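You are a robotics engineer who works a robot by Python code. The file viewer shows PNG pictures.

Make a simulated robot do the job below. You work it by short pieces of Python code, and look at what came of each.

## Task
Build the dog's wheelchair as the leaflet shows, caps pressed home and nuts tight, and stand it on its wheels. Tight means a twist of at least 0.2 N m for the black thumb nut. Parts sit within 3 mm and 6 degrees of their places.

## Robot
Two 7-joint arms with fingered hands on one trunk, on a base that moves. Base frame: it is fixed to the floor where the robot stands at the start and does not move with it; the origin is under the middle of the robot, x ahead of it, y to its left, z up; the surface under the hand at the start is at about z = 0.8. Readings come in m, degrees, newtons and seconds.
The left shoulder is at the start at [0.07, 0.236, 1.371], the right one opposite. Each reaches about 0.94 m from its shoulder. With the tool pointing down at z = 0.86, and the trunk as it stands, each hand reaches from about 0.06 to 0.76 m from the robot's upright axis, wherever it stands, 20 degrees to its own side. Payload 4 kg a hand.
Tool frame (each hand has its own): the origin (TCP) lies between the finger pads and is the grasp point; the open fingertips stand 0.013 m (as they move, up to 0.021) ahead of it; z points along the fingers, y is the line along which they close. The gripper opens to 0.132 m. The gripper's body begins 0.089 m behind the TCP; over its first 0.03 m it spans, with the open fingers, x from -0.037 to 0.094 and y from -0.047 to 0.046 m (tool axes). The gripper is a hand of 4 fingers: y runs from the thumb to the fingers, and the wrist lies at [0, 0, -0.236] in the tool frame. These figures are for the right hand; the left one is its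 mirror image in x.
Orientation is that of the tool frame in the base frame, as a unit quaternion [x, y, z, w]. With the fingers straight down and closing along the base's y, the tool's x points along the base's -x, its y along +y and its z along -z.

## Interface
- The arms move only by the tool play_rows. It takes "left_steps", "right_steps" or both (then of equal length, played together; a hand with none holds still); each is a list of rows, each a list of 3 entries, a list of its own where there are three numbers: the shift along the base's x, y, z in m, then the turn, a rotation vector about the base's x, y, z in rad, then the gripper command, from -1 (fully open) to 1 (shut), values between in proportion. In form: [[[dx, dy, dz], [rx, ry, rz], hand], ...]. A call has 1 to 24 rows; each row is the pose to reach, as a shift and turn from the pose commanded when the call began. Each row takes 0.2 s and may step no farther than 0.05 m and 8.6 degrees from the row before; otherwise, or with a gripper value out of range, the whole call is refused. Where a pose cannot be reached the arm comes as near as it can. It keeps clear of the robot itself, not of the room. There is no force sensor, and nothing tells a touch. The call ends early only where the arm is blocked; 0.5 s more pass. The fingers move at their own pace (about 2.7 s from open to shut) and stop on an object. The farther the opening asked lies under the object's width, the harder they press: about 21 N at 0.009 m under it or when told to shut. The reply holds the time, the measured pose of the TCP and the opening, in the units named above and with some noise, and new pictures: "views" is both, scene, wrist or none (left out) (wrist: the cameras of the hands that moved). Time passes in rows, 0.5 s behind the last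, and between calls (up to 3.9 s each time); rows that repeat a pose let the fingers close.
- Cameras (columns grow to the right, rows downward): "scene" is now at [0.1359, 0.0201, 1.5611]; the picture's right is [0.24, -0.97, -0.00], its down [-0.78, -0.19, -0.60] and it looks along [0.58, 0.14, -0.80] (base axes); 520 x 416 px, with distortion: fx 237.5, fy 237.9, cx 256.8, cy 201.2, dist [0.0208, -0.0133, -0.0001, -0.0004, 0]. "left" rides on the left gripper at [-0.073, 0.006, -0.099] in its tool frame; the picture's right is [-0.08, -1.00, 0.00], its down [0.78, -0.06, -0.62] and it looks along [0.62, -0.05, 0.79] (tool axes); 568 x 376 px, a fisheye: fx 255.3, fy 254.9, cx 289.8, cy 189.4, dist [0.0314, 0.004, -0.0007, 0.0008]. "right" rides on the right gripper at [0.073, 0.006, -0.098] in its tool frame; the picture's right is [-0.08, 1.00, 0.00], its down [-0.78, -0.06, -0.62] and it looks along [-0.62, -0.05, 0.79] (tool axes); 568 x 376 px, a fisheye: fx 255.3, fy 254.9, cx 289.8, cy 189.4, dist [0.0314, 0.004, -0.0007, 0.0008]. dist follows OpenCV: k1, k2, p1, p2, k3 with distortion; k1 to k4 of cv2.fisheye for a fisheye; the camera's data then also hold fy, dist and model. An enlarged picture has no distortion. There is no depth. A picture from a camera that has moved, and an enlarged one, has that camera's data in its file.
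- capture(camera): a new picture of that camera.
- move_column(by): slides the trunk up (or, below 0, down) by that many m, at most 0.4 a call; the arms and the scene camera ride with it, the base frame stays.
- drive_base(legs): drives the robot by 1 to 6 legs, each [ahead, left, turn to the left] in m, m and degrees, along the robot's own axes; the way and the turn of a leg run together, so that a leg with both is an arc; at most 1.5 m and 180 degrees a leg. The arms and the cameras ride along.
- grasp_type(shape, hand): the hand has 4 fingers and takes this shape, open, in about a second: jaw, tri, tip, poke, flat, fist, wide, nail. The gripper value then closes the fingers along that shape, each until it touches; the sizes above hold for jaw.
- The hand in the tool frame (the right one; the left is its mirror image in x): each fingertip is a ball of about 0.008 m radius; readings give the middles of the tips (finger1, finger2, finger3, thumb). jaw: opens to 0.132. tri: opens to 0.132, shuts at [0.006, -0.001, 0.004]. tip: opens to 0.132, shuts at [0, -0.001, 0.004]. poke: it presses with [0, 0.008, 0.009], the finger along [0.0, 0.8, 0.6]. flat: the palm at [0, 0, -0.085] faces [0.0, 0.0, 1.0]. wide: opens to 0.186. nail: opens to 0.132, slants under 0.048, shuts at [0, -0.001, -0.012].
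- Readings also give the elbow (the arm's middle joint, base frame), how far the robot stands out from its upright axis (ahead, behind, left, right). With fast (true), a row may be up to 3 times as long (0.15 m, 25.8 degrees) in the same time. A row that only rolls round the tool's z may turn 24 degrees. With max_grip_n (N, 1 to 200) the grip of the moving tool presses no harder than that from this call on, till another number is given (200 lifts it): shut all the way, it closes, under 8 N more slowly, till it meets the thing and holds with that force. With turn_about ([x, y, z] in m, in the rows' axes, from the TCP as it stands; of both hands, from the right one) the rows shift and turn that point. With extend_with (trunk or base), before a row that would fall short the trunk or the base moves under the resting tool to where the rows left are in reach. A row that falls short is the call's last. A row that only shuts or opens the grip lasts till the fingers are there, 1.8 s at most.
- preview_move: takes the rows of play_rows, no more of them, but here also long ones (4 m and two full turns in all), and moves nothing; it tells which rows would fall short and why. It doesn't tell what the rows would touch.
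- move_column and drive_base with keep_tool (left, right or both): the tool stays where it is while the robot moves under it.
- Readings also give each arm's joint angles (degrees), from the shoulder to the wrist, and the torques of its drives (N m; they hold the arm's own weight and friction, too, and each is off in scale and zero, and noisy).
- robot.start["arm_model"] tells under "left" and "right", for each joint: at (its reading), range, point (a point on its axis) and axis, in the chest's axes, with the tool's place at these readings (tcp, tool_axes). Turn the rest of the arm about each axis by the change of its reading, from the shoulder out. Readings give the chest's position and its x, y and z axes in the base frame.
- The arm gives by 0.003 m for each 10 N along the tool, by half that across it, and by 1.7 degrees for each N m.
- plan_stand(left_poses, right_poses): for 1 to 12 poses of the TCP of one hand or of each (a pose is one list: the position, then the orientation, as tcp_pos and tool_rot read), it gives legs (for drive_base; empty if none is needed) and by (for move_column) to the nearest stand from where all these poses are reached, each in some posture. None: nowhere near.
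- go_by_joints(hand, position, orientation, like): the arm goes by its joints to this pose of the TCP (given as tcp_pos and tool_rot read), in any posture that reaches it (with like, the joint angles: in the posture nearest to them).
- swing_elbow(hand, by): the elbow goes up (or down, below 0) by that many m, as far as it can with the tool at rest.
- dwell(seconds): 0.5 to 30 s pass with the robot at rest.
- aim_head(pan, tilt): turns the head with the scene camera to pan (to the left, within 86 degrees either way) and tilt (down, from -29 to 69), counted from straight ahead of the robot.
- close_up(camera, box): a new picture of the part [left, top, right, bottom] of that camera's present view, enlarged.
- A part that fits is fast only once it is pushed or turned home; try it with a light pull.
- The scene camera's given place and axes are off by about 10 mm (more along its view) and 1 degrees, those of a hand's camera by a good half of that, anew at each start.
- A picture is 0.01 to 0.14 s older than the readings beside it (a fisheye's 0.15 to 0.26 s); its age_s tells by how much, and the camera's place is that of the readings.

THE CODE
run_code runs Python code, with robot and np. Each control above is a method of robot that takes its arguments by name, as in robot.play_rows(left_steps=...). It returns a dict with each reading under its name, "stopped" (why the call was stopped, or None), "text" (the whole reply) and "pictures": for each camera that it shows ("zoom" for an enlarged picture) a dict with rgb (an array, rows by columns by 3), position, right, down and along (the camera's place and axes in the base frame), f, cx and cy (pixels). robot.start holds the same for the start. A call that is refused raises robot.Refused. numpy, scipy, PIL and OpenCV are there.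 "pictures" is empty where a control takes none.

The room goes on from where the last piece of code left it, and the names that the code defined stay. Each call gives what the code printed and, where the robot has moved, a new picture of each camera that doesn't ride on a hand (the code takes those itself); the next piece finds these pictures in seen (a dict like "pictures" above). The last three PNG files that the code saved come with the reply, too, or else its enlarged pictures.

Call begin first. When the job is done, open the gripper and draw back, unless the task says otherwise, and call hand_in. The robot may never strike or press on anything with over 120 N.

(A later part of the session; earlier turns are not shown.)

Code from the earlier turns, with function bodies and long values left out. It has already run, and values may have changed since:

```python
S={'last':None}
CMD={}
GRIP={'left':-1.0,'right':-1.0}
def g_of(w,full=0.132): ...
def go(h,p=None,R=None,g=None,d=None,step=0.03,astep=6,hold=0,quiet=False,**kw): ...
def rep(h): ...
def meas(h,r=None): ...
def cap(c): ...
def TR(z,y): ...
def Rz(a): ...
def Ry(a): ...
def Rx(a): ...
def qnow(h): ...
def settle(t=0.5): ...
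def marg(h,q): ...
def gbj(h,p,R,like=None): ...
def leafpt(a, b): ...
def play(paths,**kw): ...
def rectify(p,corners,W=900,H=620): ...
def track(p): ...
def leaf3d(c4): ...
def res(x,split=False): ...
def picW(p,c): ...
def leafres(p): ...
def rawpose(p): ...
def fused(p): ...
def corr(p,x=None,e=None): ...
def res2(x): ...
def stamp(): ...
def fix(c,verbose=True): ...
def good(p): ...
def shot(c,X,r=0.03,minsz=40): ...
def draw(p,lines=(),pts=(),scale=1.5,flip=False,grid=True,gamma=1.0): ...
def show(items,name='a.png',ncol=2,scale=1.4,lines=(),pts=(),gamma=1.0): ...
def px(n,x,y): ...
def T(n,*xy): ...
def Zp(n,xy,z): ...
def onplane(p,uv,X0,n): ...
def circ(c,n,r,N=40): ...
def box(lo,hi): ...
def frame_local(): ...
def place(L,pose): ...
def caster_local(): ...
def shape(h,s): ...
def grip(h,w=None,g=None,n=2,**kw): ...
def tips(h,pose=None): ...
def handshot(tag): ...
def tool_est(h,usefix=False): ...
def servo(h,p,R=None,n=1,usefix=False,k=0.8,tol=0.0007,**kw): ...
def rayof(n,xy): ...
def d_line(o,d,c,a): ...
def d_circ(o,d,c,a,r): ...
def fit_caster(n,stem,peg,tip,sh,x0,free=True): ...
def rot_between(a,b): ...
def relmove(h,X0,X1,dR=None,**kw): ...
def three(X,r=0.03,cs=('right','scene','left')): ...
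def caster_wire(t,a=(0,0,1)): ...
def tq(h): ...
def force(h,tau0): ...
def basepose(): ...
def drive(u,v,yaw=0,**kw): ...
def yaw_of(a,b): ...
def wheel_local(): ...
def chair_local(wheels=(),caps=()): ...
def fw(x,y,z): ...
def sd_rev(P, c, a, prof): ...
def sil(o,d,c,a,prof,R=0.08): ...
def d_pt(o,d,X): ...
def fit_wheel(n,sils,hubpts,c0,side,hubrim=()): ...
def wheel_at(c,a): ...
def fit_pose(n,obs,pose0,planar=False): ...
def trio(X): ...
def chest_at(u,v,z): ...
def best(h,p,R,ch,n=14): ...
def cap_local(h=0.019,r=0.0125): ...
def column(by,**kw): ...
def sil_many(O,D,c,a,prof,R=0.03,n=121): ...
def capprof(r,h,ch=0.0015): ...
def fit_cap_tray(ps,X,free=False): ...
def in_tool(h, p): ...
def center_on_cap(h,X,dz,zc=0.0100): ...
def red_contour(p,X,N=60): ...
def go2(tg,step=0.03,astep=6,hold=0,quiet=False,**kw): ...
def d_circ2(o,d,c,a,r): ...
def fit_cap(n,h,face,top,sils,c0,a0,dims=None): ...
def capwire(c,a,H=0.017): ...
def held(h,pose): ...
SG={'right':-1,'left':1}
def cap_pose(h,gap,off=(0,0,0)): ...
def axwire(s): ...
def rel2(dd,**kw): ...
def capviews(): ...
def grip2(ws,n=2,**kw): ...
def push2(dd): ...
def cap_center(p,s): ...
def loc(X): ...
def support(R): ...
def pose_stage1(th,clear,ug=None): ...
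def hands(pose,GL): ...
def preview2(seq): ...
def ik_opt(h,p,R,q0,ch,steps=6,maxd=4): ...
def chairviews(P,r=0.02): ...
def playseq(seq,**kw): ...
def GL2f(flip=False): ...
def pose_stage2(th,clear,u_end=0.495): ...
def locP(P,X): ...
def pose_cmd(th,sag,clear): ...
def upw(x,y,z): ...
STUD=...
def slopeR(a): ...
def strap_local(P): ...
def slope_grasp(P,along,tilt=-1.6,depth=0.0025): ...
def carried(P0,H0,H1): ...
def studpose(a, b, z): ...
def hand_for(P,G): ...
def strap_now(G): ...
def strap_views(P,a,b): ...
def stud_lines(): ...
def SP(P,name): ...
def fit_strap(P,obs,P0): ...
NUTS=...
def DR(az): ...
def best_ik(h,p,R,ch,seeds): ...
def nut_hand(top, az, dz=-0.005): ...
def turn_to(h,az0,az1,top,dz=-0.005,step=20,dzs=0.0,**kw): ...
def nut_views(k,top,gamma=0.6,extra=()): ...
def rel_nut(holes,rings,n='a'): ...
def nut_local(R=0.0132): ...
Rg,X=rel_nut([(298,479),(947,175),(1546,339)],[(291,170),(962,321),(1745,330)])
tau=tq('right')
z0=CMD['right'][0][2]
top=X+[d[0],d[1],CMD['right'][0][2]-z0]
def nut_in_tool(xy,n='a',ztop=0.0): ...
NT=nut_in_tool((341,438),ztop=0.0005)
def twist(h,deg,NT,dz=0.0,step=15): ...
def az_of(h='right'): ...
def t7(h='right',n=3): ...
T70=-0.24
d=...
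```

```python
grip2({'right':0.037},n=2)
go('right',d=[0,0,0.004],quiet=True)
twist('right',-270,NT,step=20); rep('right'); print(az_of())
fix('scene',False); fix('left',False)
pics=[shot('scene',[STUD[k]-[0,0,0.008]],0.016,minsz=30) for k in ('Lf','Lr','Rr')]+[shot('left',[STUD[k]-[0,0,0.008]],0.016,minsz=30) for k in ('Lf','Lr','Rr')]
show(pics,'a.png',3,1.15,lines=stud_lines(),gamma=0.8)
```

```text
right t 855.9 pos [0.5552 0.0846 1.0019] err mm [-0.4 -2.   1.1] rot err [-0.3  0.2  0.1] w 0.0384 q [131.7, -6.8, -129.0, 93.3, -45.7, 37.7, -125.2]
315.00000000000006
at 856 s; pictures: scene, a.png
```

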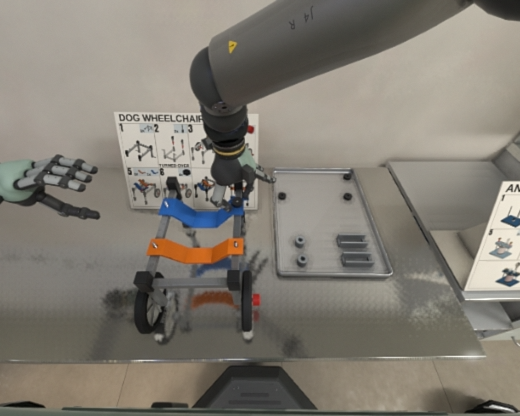

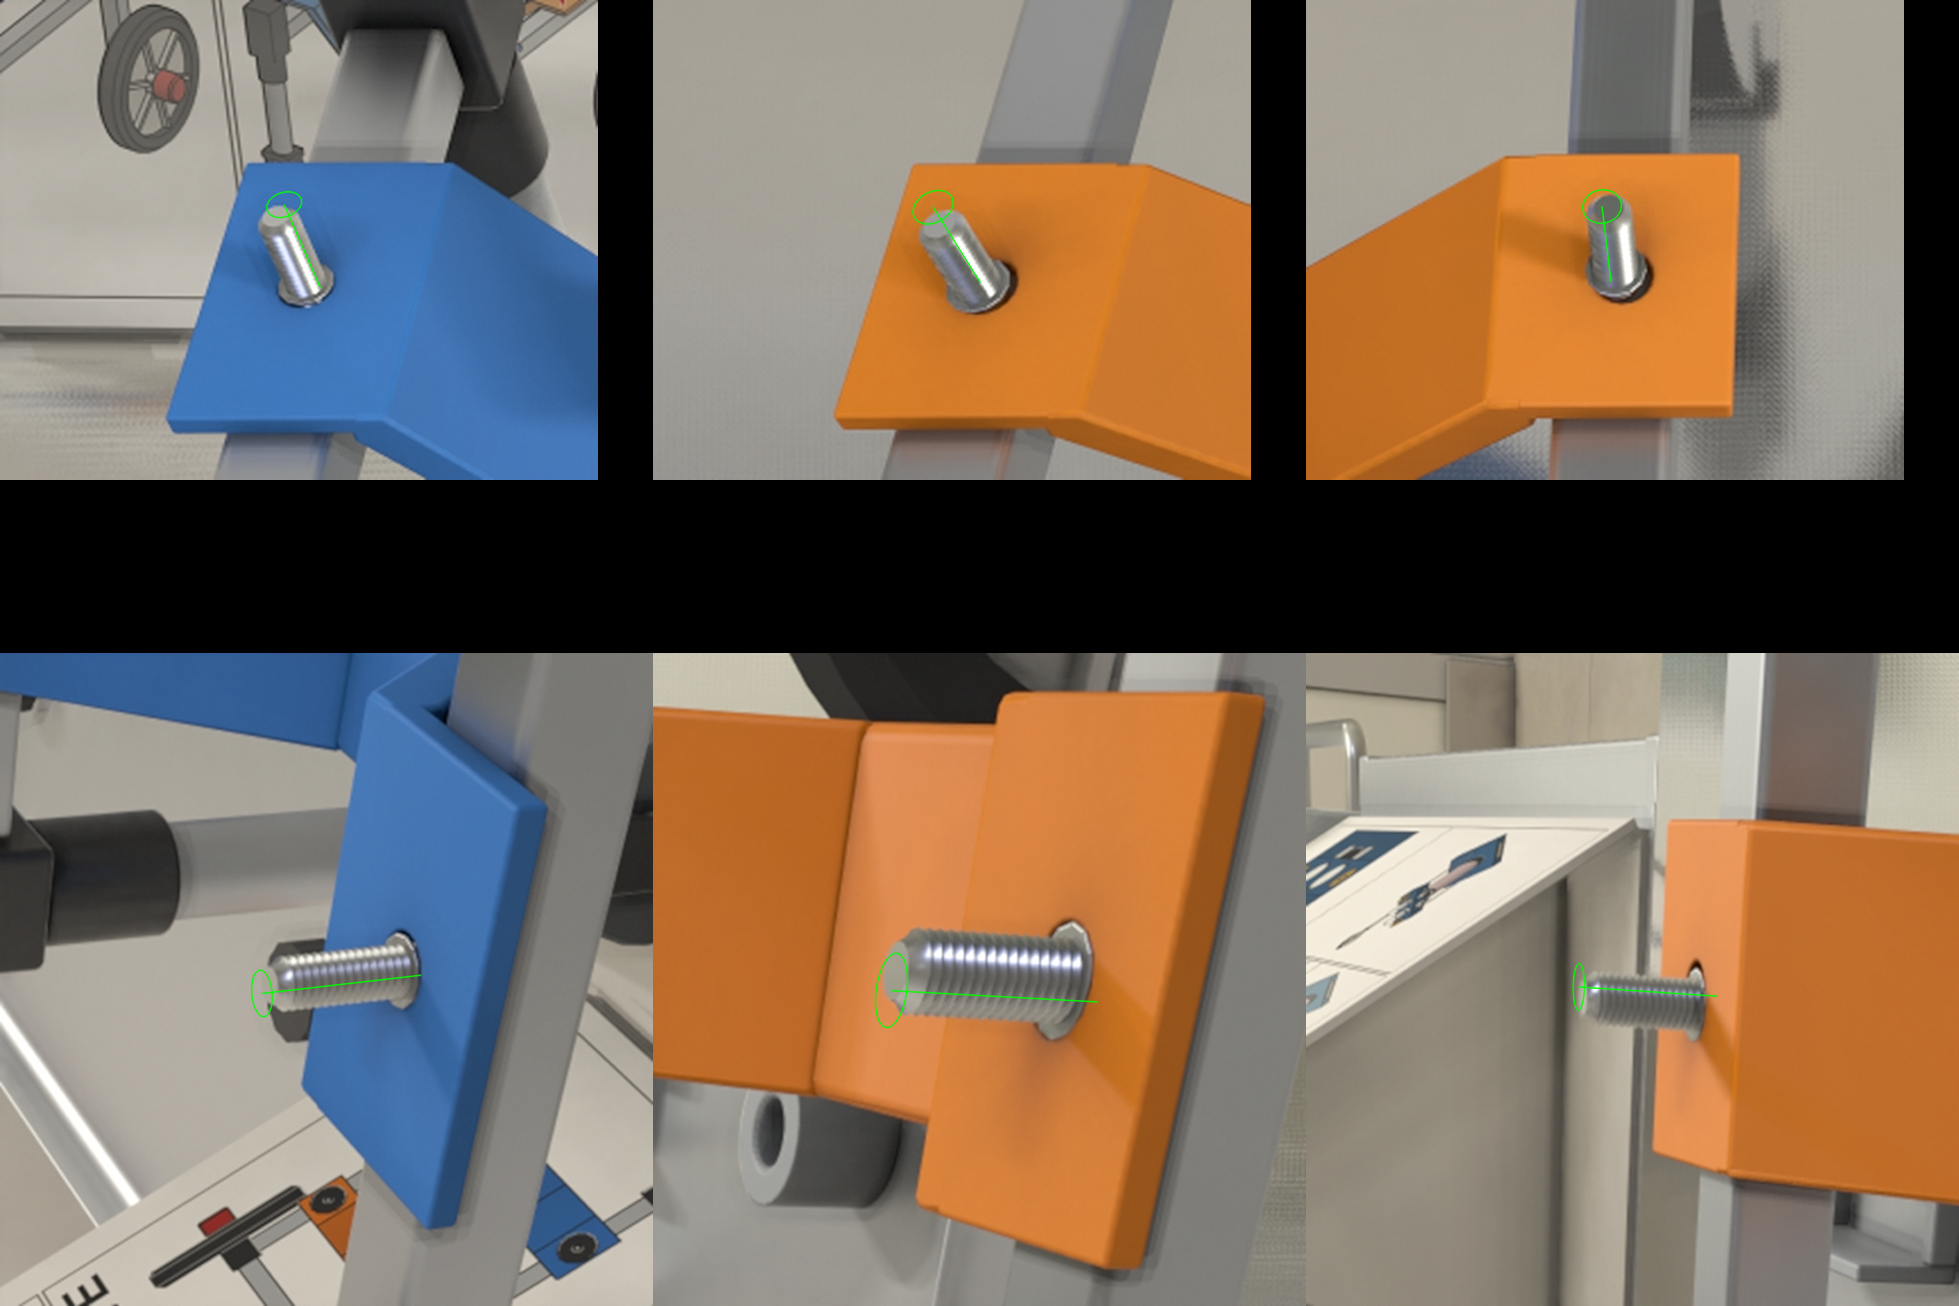

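```python
for k,a,b in (('Lf',(276,219),(273,987)),('Lr',(939,226),(897,975)),('Rr',(1606,208),(1586,995))):
    X,e=T('a',a,b); print(k,X,e); STUD[k]=X
STUD['Rf']=np.array([0.5558,0.0853,0.9965])
def rail_hand(h,u=None):
    s='L' if h=='left' else 'R'; a,b=STUD[s+'r'],STUD[s+'f']; d=(b-a)/np.linalg.norm(b-a); d[2]=0
    c=(a+b)/2-0.003*d; c[2]=0.9697; z=np.cross(d,[0,0,1])*SG[h]
    R=TR(z,[0,0,-1])*Rx(-3); return c-R.apply([0,-0.001,0.0045]),R
p,R=rail_hand('left'); print(p,R.as_matrix().T.round(2))
go('left',p+[0,0.13,0.09],TR([0,-1,0],[0,0,1]),g=g_of(0.04),quiet=True)
go('left',R=Ry(-90)*CMD['left'][1],astep=20,quiet=True); go('left',R=Ry(-90)*CMD['left'][1],astep=20)
go('left',p+[0,0.06,0],R,step=0.02); settle()
fix('scene',False)
pics=[shot('left',[p-[0,0.003,0]],0.05),shot('scene',[p+[0,0.03,0]],0.07)]
RL=[np.array([[0.37,v+dv,z],[0.62,v+dv+0.001,z]]) for v in (0.2543,) for dv in (-0.0075,0.0075) for z in (0.9622,0.9772)]
show(pics,'a.png',2,1.3,lines=stud_lines()+RL)
```

```text
Lf [0.5527 0.2554 0.9965] [0.4 0.4]
Lr [0.4426 0.2532 0.9963] [0.6 0.6]
Rr [0.4459 0.0833 0.9961] [0.2 0.2]
[0.4946 0.2588 0.9689] [[-1.   -0.02  0.  ]
 [-0.    0.05 -1.  ]
 [ 0.02 -1.   -0.05]]
left t 861.6 pos [0.4941 0.3903 1.0601] err mm [-0.5  1.5  1.2] rot err [ 0.1 -0.5 -0.2] w 0.0401 q [85.0, 79.7, -125.1, 83.1, 71.7, 83.8, -58.8]
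left t 863.9 pos [0.4943 0.3176 0.9694] err mm [-0.2 -1.2  0.5] rot err [-0.3 -0.1 -0.3] w 0.0401 q [95.0, 75.2, -143.6, 93.2, 35.7, 71.3, -102.8]
at 864 s; pictures: scene, a.png
```

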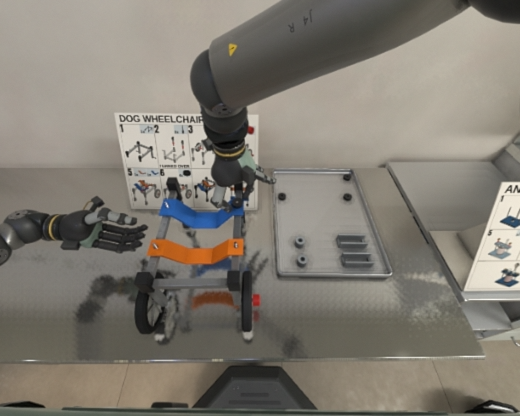

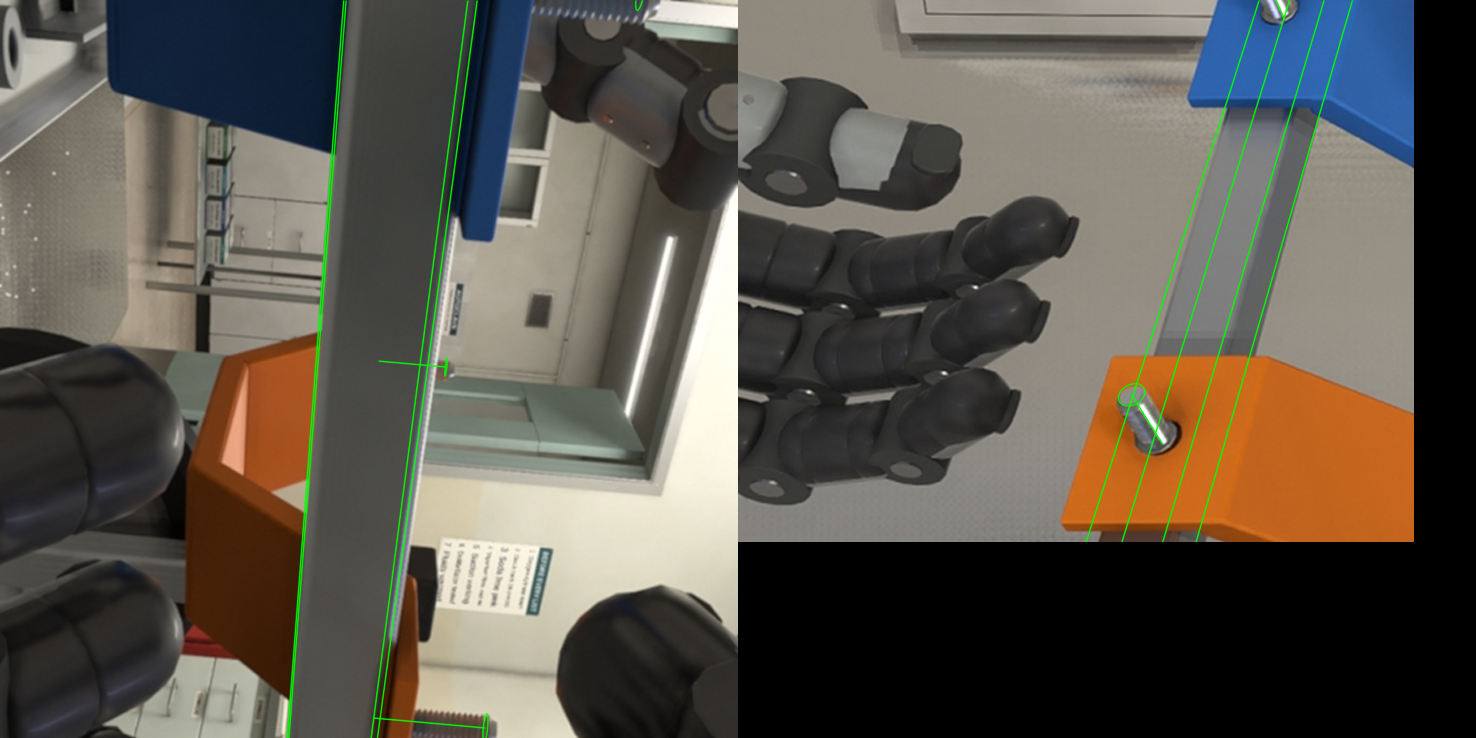

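```python
r=servo('left',p,R,n=1,step=0.01)
tl=tq('left')
grip2({'left':0.019},n=2); grip2({'left':0.002},n=3); settle(); rep('left'); print(force('left',tl).round(1),tips('left').round(4))
go('right',d=[0,0,-0.0035],quiet=True); settle()
fix('scene',False)
def nut_look(k):
    top=STUD[k]+[0,0,0.0005]; pics=[shot('right',[top],0.022),shot('scene',[top],0.022,minsz=30)]
    show(pics,'a.png',2,1.2,gamma=0.6); return pics
pics=nut_look('Rf')
```

```text
left servo [0.4946 0.2588 0.9689] err [0.3 0.8 0.3] [-0.09  0.03  0.24] q [  89.5   75.3 -133.1  101.4   20.1   62.9 -114.2]
left t 870.7 pos [0.496  0.2582 0.9693] err mm [ 1.4 -0.6  0.4] rot err [-0.1  0.   0.3] w 0.015 q [89.6, 75.3, -133.1, 101.4, 20.0, 62.9, -114.2]
[ 0.2  0.8 -2.3] [[0.5196 0.255  0.9555]
 [0.4964 0.2547 0.9542]
 [0.4733 0.2534 0.955 ]
 [0.4967 0.2552 0.9831]]
at 872 s; pictures: scene, a.png
```

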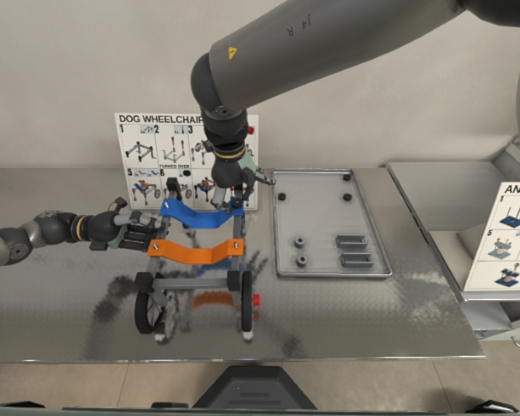

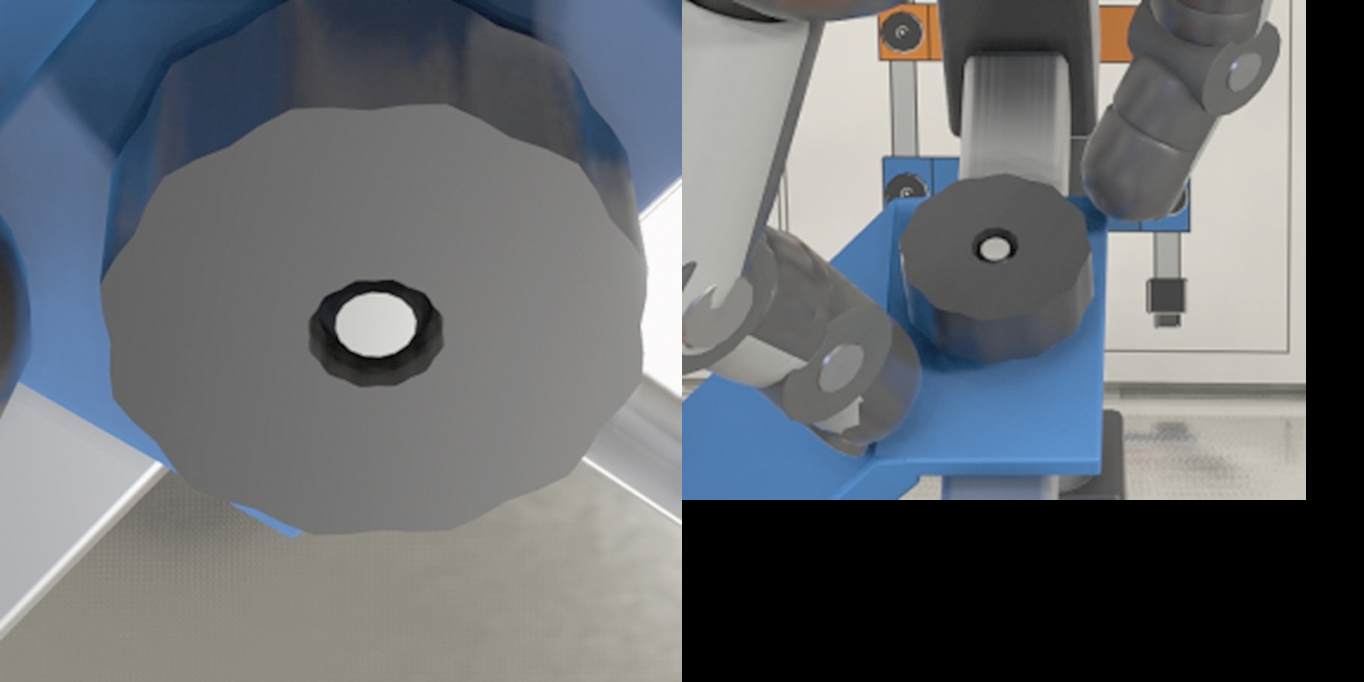

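```python
def nut_tool(c1,c2,n='a',D=0.0265):
    a,b=nut_in_tool(c1,n,0.0),nut_in_tool(c2,n,0.0); p=px(n,*c1)[0]; tp,tR=p['tool']; o=tR.inv().apply(p['position']-tp)
    s=D/np.linalg.norm(a-b); c=o+((a+b)/2-o)*s; ang=np.degrees(np.arctan2((b-a)[1],(b-a)[0])); return c,ang
c,ang=nut_tool((100,288),(643,381)); print(c,ang,nut_in_tool((376,333),ztop=0.0005))
```

```text
[ 0.0029  0.0003 -0.0042] 106.39348078562625 [-0.0005 -0.      0.0005]
at 872 s; pictures: none, as the robot has not moved
```

```python
print('t7 open',t7(n=3))
tau=tq('right')
grip2({'right':0.029},n=2); grip2({'right':0.012},n=3); settle()
NT=np.array([-0.0005,0.0002,0.0005])
v=t7(n=3); print('t7 closed',v,force('right',tau).round(1)); T70=-0.245
for i in range(9):
    r=twist('right',30,NT,dz=-0.0001,step=7.5); v=t7(n=2)
    print(round(az_of()),'t7',v,'f',force('right',tau).round(1),'w',S['last']['right_gripper_width'],'q7',qnow('right')[6])
    if abs(v.mean()-T70)>0.08: break
fix('scene',False); pics=nut_look('Rf')
```

```text
t7 open [-0.25 -0.27 -0.26]
t7 closed [-0.25 -0.19 -0.25] [-1.  -0.3  1.8]
285 t7 [-0.31 -0.22] f [-1.3  0.7  1.8] w 0.022 q7 -99.7
255 t7 [-0.27 -0.24] f [-2.7  1.3  4.2] w 0.022 q7 -73.8
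225 t7 [-0.26 -0.23] f [-3.9  1.5  5.7] w 0.022 q7 -48.0
195 t7 [-0.26 -0.21] f [-4.3 -0.7  6. ] w 0.022 q7 -19.2
165 t7 [-0.23 -0.22] f [-5.   0.1  6.9] w 0.0219 q7 9.9
135 t7 [-0.23 -0.23] f [-4.9  0.5  6.4] w 0.0216 q7 41.0
105 t7 [-0.23 -0.2 ] f [-6.7  3.   7.1] w 0.0216 q7 71.4
75 t7 [-0.28 -0.23] f [-5.5  2.8  6.4] w 0.0216 q7 102.3
45 t7 [-0.28 -0.23] f [-6.   2.7  6.7] w 0.0216 q7 132.3
at 897 s; pictures: scene, a.png
```

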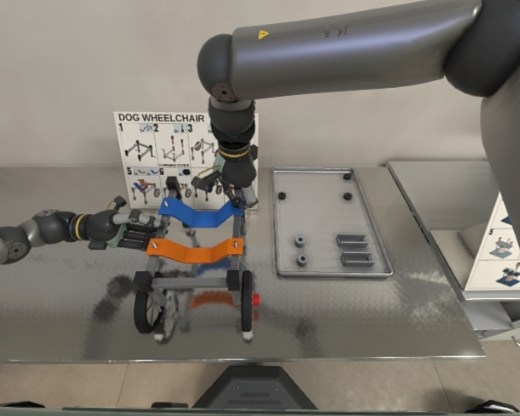

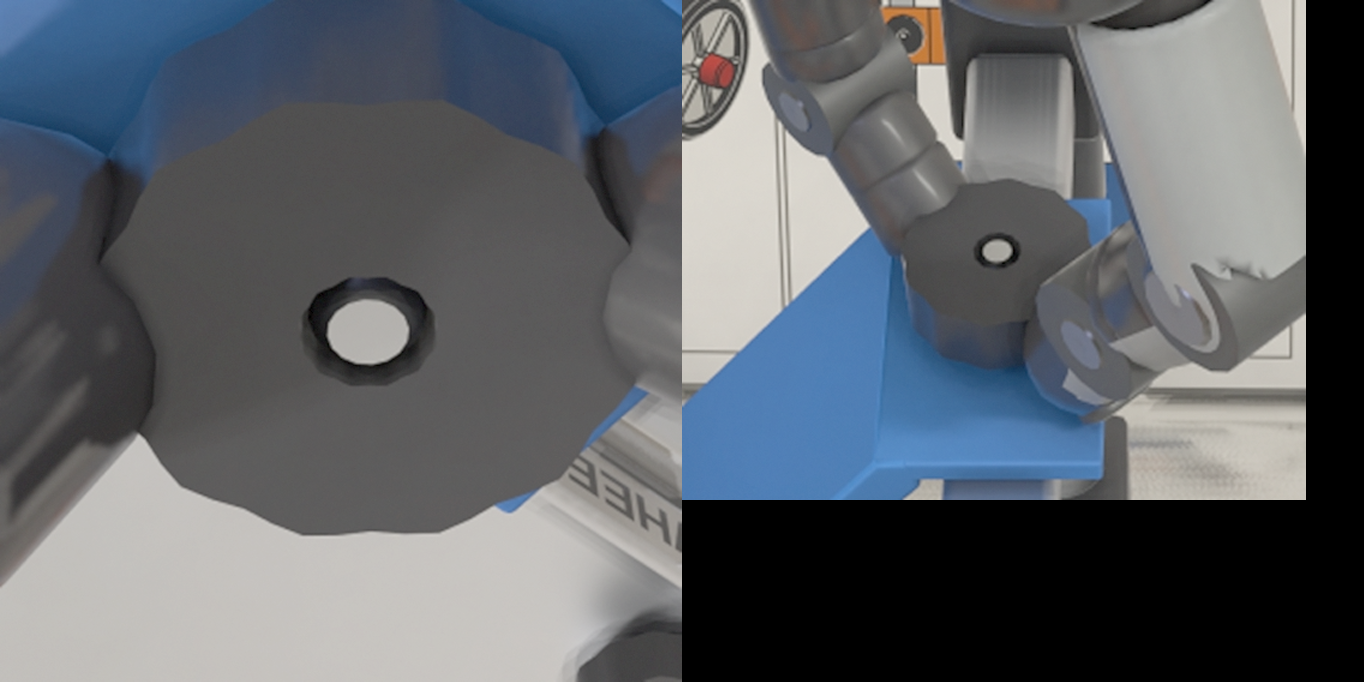

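```python
def regrip(back,h='right',w=0.012):
    grip2({h:0.037},n=2); go(h,d=[0,0,0.003],quiet=True)
    twist(h,-back,NT,step=20); go(h,d=[0,0,-0.003],quiet=True)
    grip2({h:0.029},n=1); grip2({h:w},n=3); settle()
def stroke(total,inc=15,lim=0.08,h='right',pitch=0.0012):
    done=0
    while done<total-1e-6:
        d=min(inc,total-done); r=twist(h,d,NT,dz=-pitch*d/360,step=7.5); done+=d; v=t7(h,n=2)
        print(done,'az',round(az_of(h)),'t7',(v-T70).round(2),'w',S['last'][h+'_gripper_width'],'q7',qnow(h)[6])
        if r.get('bad') or abs(v.mean()-T70)>lim: break
    return done
regrip(270); print(t7(n=2)-T70)
stroke(270,inc=22.5)
fix('scene',False); pics=nut_look('Rf')
```

```text
[0.005 0.015]
22.5 az 293 t7 [-0.04 -0.01] w 0.0215 q7 -105.2
45.0 az 270 t7 [-0.04 -0.02] w 0.0217 q7 -86.1
67.5 az 248 t7 [-0.05 -0.01] w 0.0217 q7 -66.7
90.0 az 225 t7 [-0.03 -0.02] w 0.022 q7 -46.9
112.5 az 203 t7 [0.02 0.01] w 0.022 q7 -26.9
135.0 az 180 t7 [-0.04 -0.02] w 0.022 q7 -4.4
157.5 az 158 t7 [-0.04 -0.04] w 0.0219 q7 18.4
180.0 az 135 t7 [ 0.01 -0.02] w 0.0219 q7 41.2
202.5 az 113 t7 [-0.04 -0.04] w 0.0219 q7 64.4
225.0 az 90 t7 [-0.04 -0.01] w 0.022 q7 86.9
247.5 az 68 t7 [-0.01 -0.03] w 0.0217 q7 109.7
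270.0 az 45 t7 [-0.01  0.06] w 0.0217 q7 132.9
at 931 s; pictures: scene, a.png
```

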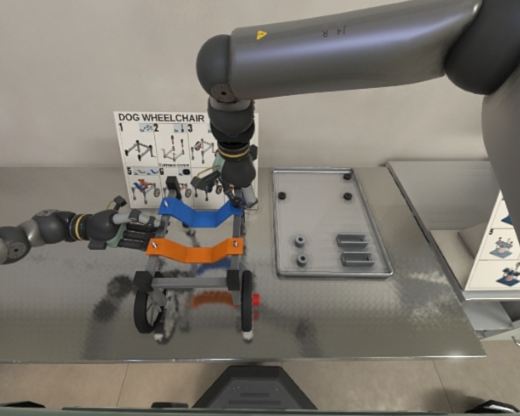

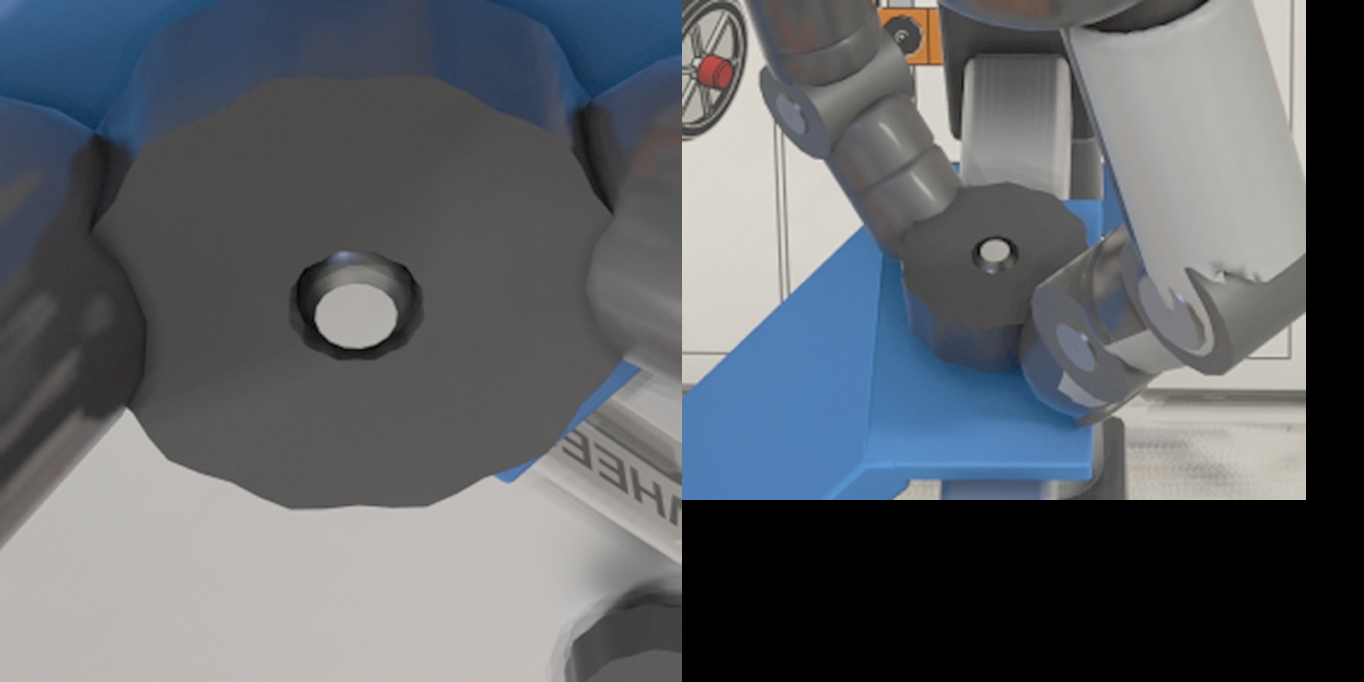

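```python
def regrip(back,h='right',w=0.012,dz=0.0):
    grip2({h:0.037},n=2); go(h,d=[0,0,0.003],quiet=True)
    twist(h,-back,NT,step=20); go(h,d=[0,0,-0.003+dz],quiet=True)
    grip2({h:0.029},n=1); grip2({h:w},n=3); settle()
print(tips('right').round(4))
regrip(270,dz=0.001); print(t7(n=2)-T70, tips('right').round(4))
stroke(270,inc=22.5,pitch=0.001)
fix('scene',False); pics=nut_look('Rf')
```

```text
[[0.5924 0.1579 0.9948]
 [0.567  0.098  0.9917]
 [0.626  0.1244 0.9952]
 [0.5417 0.0726 0.9925]]
[-0.005 -0.025] [[0.6326 0.0415 0.9986]
 [0.5681 0.0733 0.9915]
 [0.5958 0.0139 0.9967]
 [0.5435 0.0988 0.9937]]
22.5 az 293 t7 [-0.06  0.04] w 0.0199 q7 -106.4
45.0 az 270 t7 [-0.02 -0.01] w 0.0199 q7 -87.2
67.5 az 248 t7 [-0.04 -0.03] w 0.0199 q7 -67.7
90.0 az 225 t7 [-0.01  0.01] w 0.0201 q7 -47.8
112.5 az 203 t7 [0.06 0.01] w 0.0201 q7 -27.2
135.0 az 180 t7 [-0.01  0.01] w 0.0201 q7 -5.0
157.5 az 158 t7 [0.01 0.02] w 0.0202 q7 17.9
180.0 az 135 t7 [-0.04  0.01] w 0.0202 q7 40.8
202.5 az 113 t7 [0.01 0.01] w 0.0202 q7 64.2
225.0 az 90 t7 [ 0.01 -0.03] w 0.0202 q7 87.3
247.5 az 68 t7 [0.04 0.01] w 0.0202 q7 110.5
270.0 az 45 t7 [0.32 0.36] w 0.0198 q7 132.5
at 965 s; pictures: scene, a.png
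```

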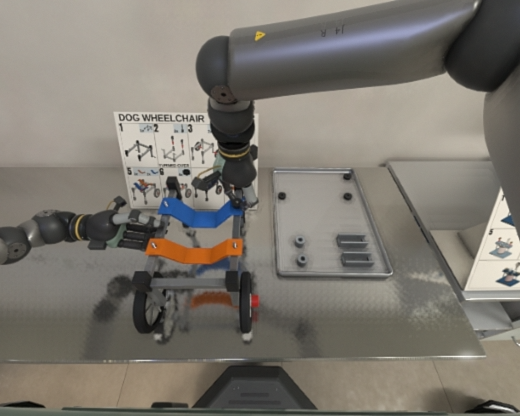

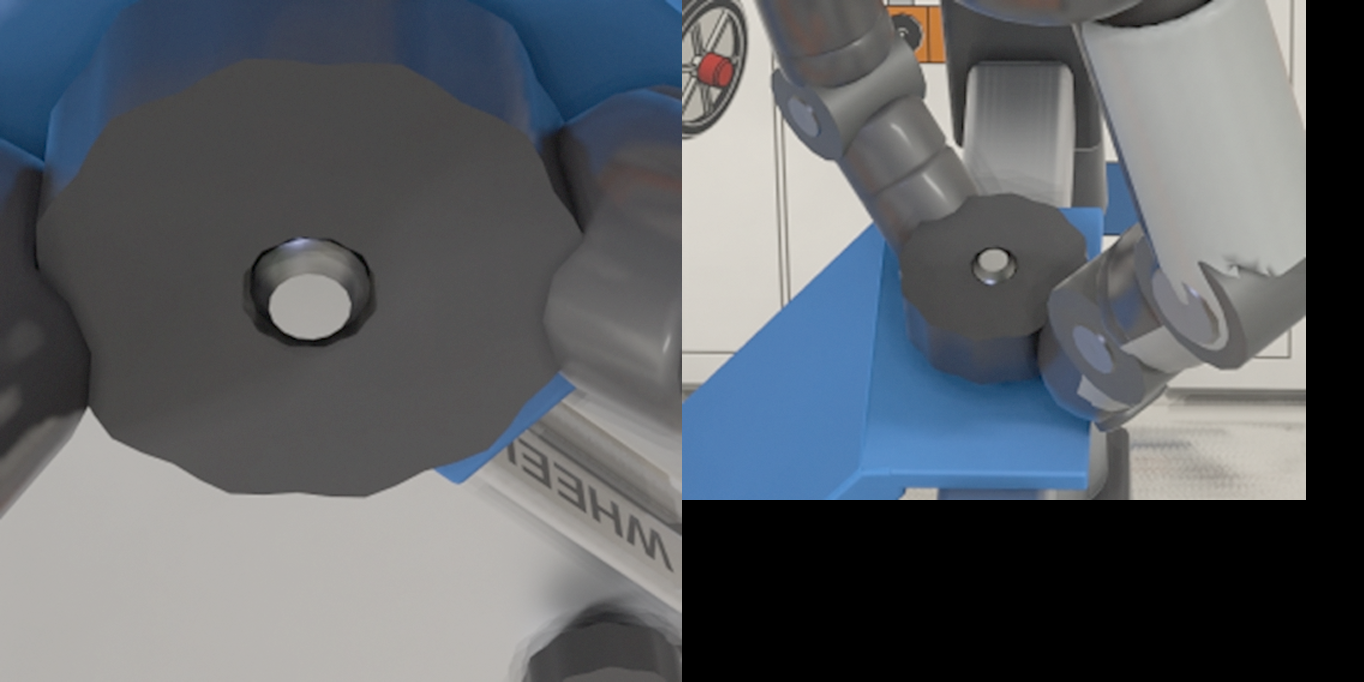

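```python
a=t7(n=5); print('held',a-T70)
grip2({'right':0.037},n=2); settle(); b=t7(n=5); print('open',b-T70,'twist',(a.mean()-b.mean()).round(3))
go('right',d=[0,0,0.03],step=0.01,quiet=True); go('right',d=[0,0,0.03],step=0.02,quiet=True)
twist('right',-60,NT,step=20); settle()
fix('scene',False)
pics=[shot('right',[STUD['Rf']],0.03),shot('scene',[STUD['Rf']],0.03,minsz=30),shot('scene',[STUD['Rr']-[0,0,0.008]],0.016,minsz=30),shot('scene',[STUD['Lf']-[0,0,0.008]],0.016,minsz=30)]
show(pics,'a.png',2,1.2,lines=stud_lines(),gamma=0.7)
```

```text
held [0.345 0.355 0.365 0.365 0.365]
open [-0.025 -0.025 -0.025 -0.005 -0.065] twist 0.388
at 976 s; pictures: scene, a.png
```

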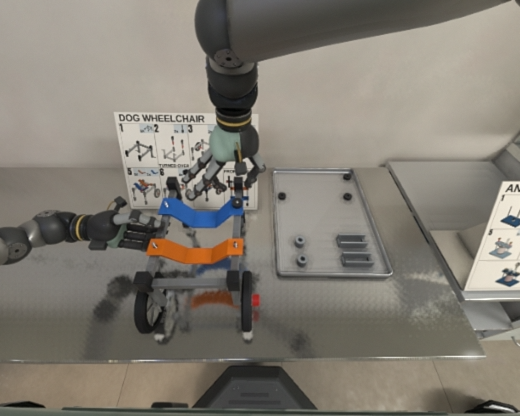

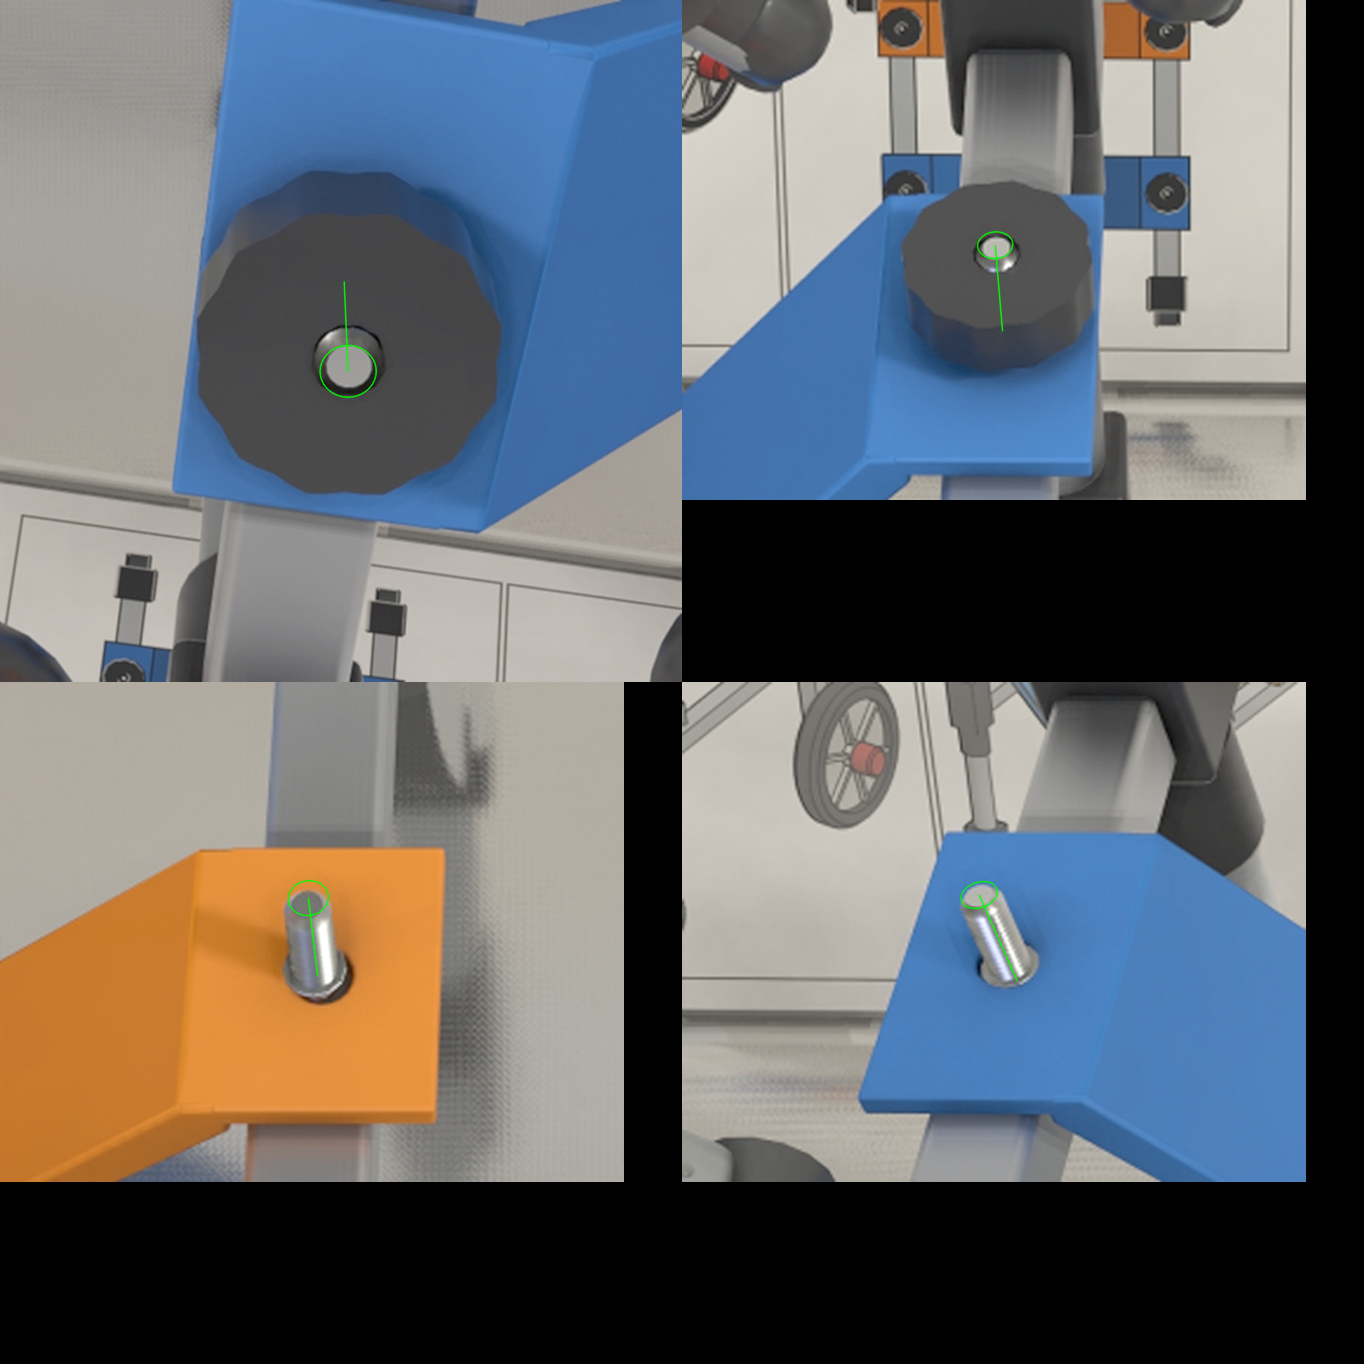

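```python
print(az_of())
p,R=nut_hand([0.56,-0.08,1.06],90); go('right',p,R,step=0.03,quiet=True)
p,R=nut_hand([0.70,-0.25,0.92],90); go('right',p,R,step=0.03,quiet=True)
p,R=nut_hand([0.733,-0.277,0.865],90); go('right',p,R,step=0.015); settle()
fix('scene',False)
pics=[shot('right',[NUTS[2]],0.02),shot('scene',[NUTS[2]],0.02,minsz=30),shot('right',[NUTS[3]],0.05)]
show(pics,'a.png',3,1.15,gamma=0.6)
```

```text
105.00000000000011
right t 981.6 pos [ 0.7324 -0.2777  0.8646] err mm [-0.6 -0.5  0.6] rot err [0.  0.1 0.4] w 0.0382 q [98.3, 22.8, -128.6, 48.9, -65.5, 30.5, 29.4]
at 982 s; pictures: scene, a.png
```

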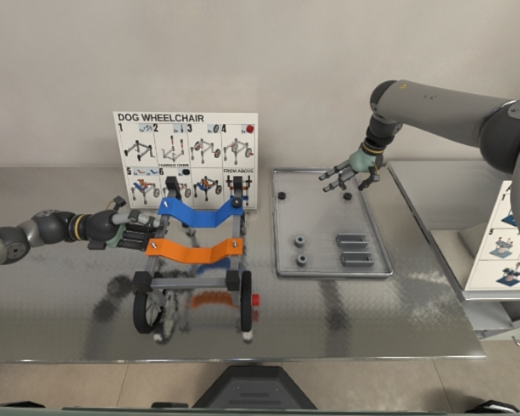

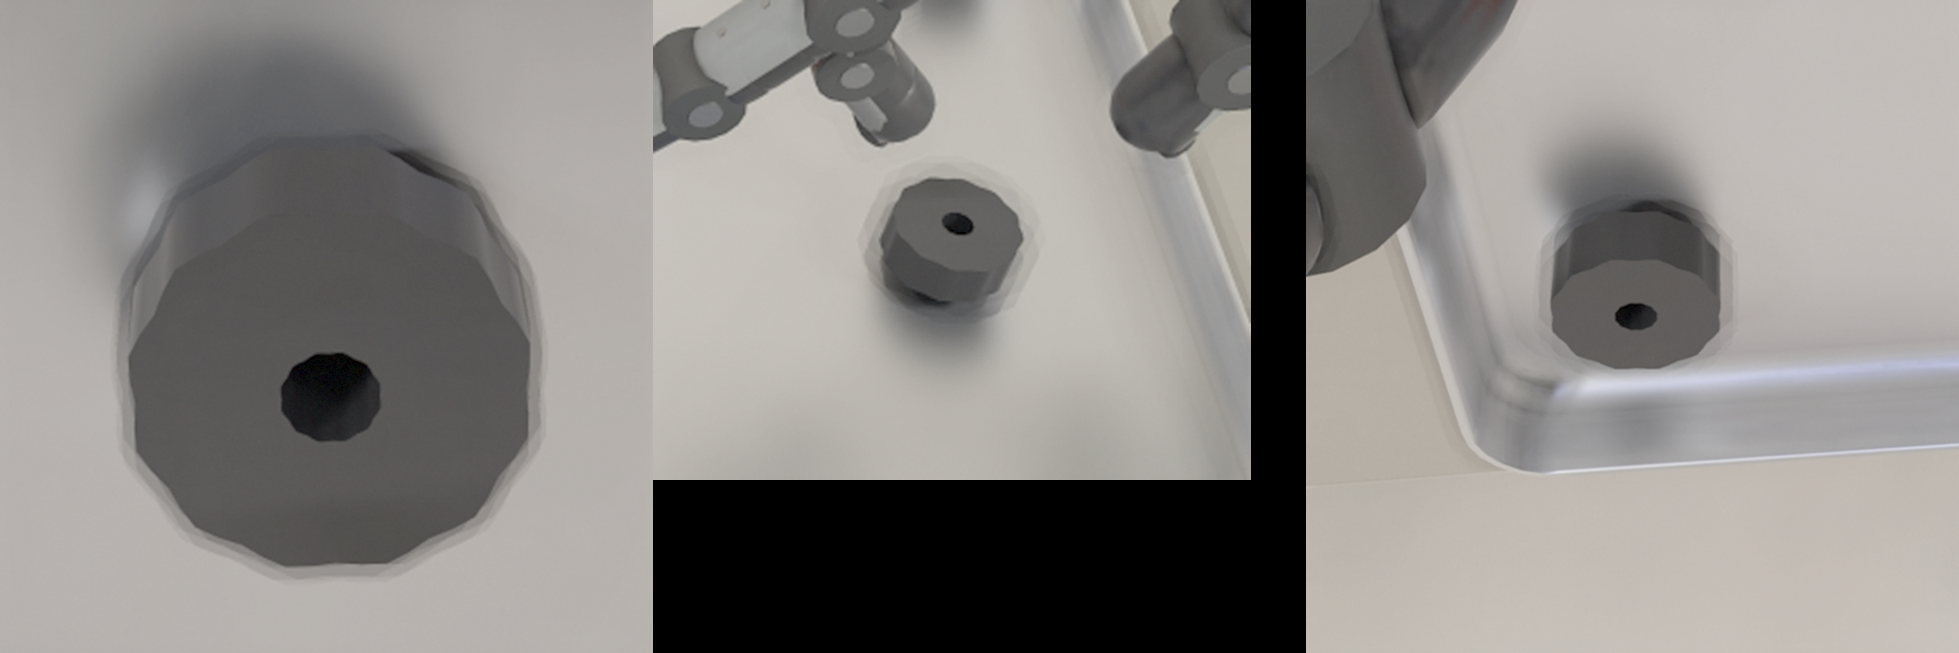

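```python
ZN=0.8210
def nut_from(hole,c1,c2,n='a'):
    N=Zp(n,hole,ZN); a,b=Zp(n,c1,ZN),Zp(n,c2,ZN); ang=np.degrees(np.arctan2(*(b-a)[1::-1])); print('nut',N,'dia',np.linalg.norm(a-b).round(4),'flats at',round((ang+15)%30,1)); return N,(ang+15)%30
N,fl=nut_from((331,397),(128,357),(528,436)); print(T('a',(331,397),(957,223)))
print('N3',Zp('a',(1636,316),ZN),'rim back',Zp('a',(1700,463),0.828),'rim right',Zp('a',(1425,320),0.828),'wall foot back',Zp('a',(1700,375),0.806),'right',Zp('a',(1480,300),0.806))
def pick_nut(N,az):
    grip2({'right':0.037},n=2)
    p,R=nut_hand(N,az,dz=-0.0045)
    go('right',p+[0,0,0.022],R,step=0.01,quiet=True)
    servo('right',p,R,n=1,step=0.005)
    grip2({'right':0.029},n=2); grip2({'right':0.013},n=3); settle(); rep('right')
    go('right',d=[0,0,0.025],step=0.005,quiet=True); settle()
    pc=shot('right',[N+[0,0,0.02]],0.022); return pc
az=fl+30*round((90-fl)/30); print(az)
pc=pick_nut(N,az)
show([pc],'c.png',1,1.15,gamma=0.6)
go('right',d=[-0.03,0.01,0.05],step=0.02,quiet=True)
top=np.array([0.52,-0.10,1.05]); p,R=nut_hand(top,az); go('right',p,R,step=0.03)
r=turn_to('right',az,335,top,step=8); rep('right')
top=STUD['Rr']+[0,0,0.05]; p,R=nut_hand(top,335); go('right',p,R,step=0.025,quiet=True)
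top=STUD['Rr']+[0,0,0.015+0.010]; p,R=nut_hand(top,335); go('right',p,R,step=0.008); settle()
def nut_views2(k,top,gamma=0.6):
    fix('scene',False); X=[np.array(top),STUD[k]-[0,0,0.014]]
    pics=[shot('right',X,0.016),shot('scene',X,0.016,minsz=30)]
    show(pics,'a.png',2,1.3,gamma=gamma); return pics
pics=nut_views2('Rr',top)
```

```text
nut [ 0.7355 -0.2771  0.821 ] dia 0.0272 flats at 27.2
(array([ 0.7353, -0.2773,  0.8205]), array([0.4, 0.4]))
N3 [ 0.8321 -0.2986  0.821 ] rim back [ 0.8622 -0.2914  0.828 ] rim right [ 0.8209 -0.3285  0.828 ] wall foot back [ 0.8681 -0.2918  0.806 ] right [ 0.8433 -0.327   0.806 ]
87.24404329442967
right servo [ 0.7354 -0.2772  0.8205] err [-0.6  1.7  0. ] [-0.25 -0.03  0.11] q [  92.7   20.9 -128.    44.1  -62.6   29.3   31.8]
right t 990.5 pos [ 0.7348 -0.2764  0.8205] err mm [-0.7  0.8  0. ] rot err [-0.1  0.1  0.1] w 0.0211 q [92.7, 21.0, -128.0, 44.2, -62.6, 29.3, 31.8]
right t 996.2 pos [ 0.519  -0.0983  1.0479] err mm [-1.   1.9 -1.1] rot err [-0.1  0.   0.1] w 0.0211 q [129.7, 31.5, -116.0, 115.2, -70.0, 28.5, 83.9]
right t 1003.2 pos [ 0.5192 -0.0994  1.0472] err mm [-0.6  0.6 -1.8] rot err [-0.3 -0.  -0.2] w 0.0211 q [140.8, 23.5, -130.1, 117.4, -56.3, 31.3, -158.0]
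right t 1007.1 pos [0.445  0.0852 1.0195] err mm [-0.8  1.8 -0.6] rot err [-0.2  0.2 -0.2] w 0.0211 q [133.8, 0.7, -113.8, 113.8, -52.9, 29.7, -131.5]
at 1008 s; pictures: scene, c.png, a.png
```

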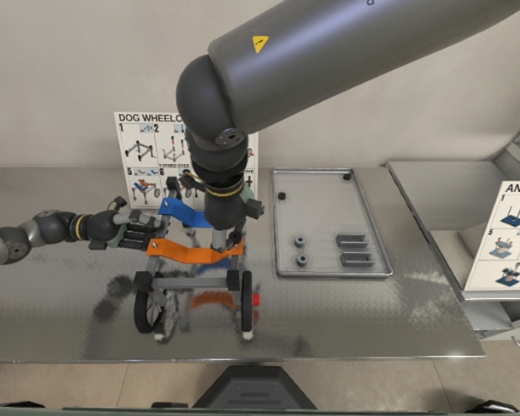

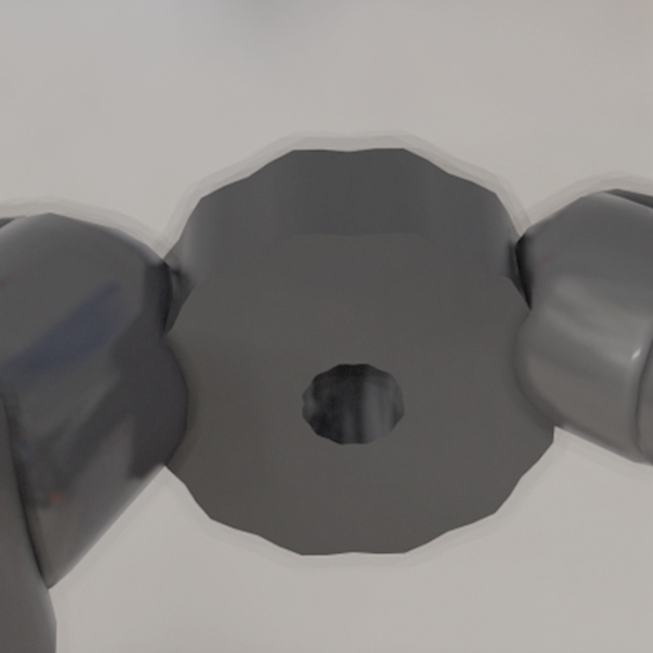

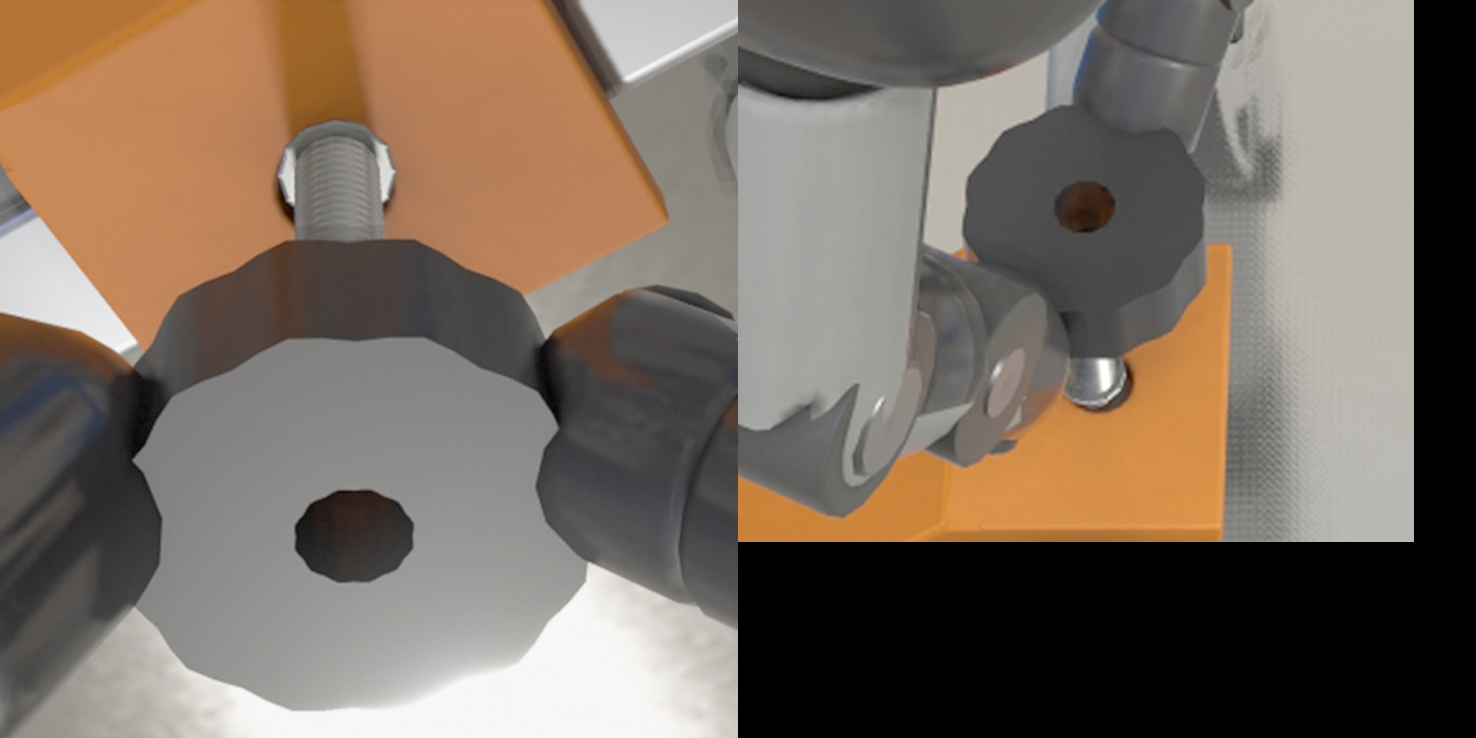

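```python
Rg,X=rel_nut([(354,536),(1085,207)],[(337,172),(1097,382)])
d=Rg+[0,0,0.033]-X
go('right',d=d,step=0.002); settle()
STUD['Rr']=Rg+[0,0,0.0155]
pics=nut_views2('Rr',Rg+[0,0,0.033])
```

```text
ring [0.445  0.0826 0.9788] [0.2 0.2] nut top rel mm [-0.6 -1.  39.8] res [0. 0.]
right t 1008.9 pos [0.446  0.0845 1.0115] err mm [-0.4  0.1 -1.8] rot err [-0.   0.1 -0.2] w 0.0211 q [133.0, 0.3, -114.4, 113.5, -52.7, 28.8, -131.6]
at 1009 s; pictures: scene, a.png
```

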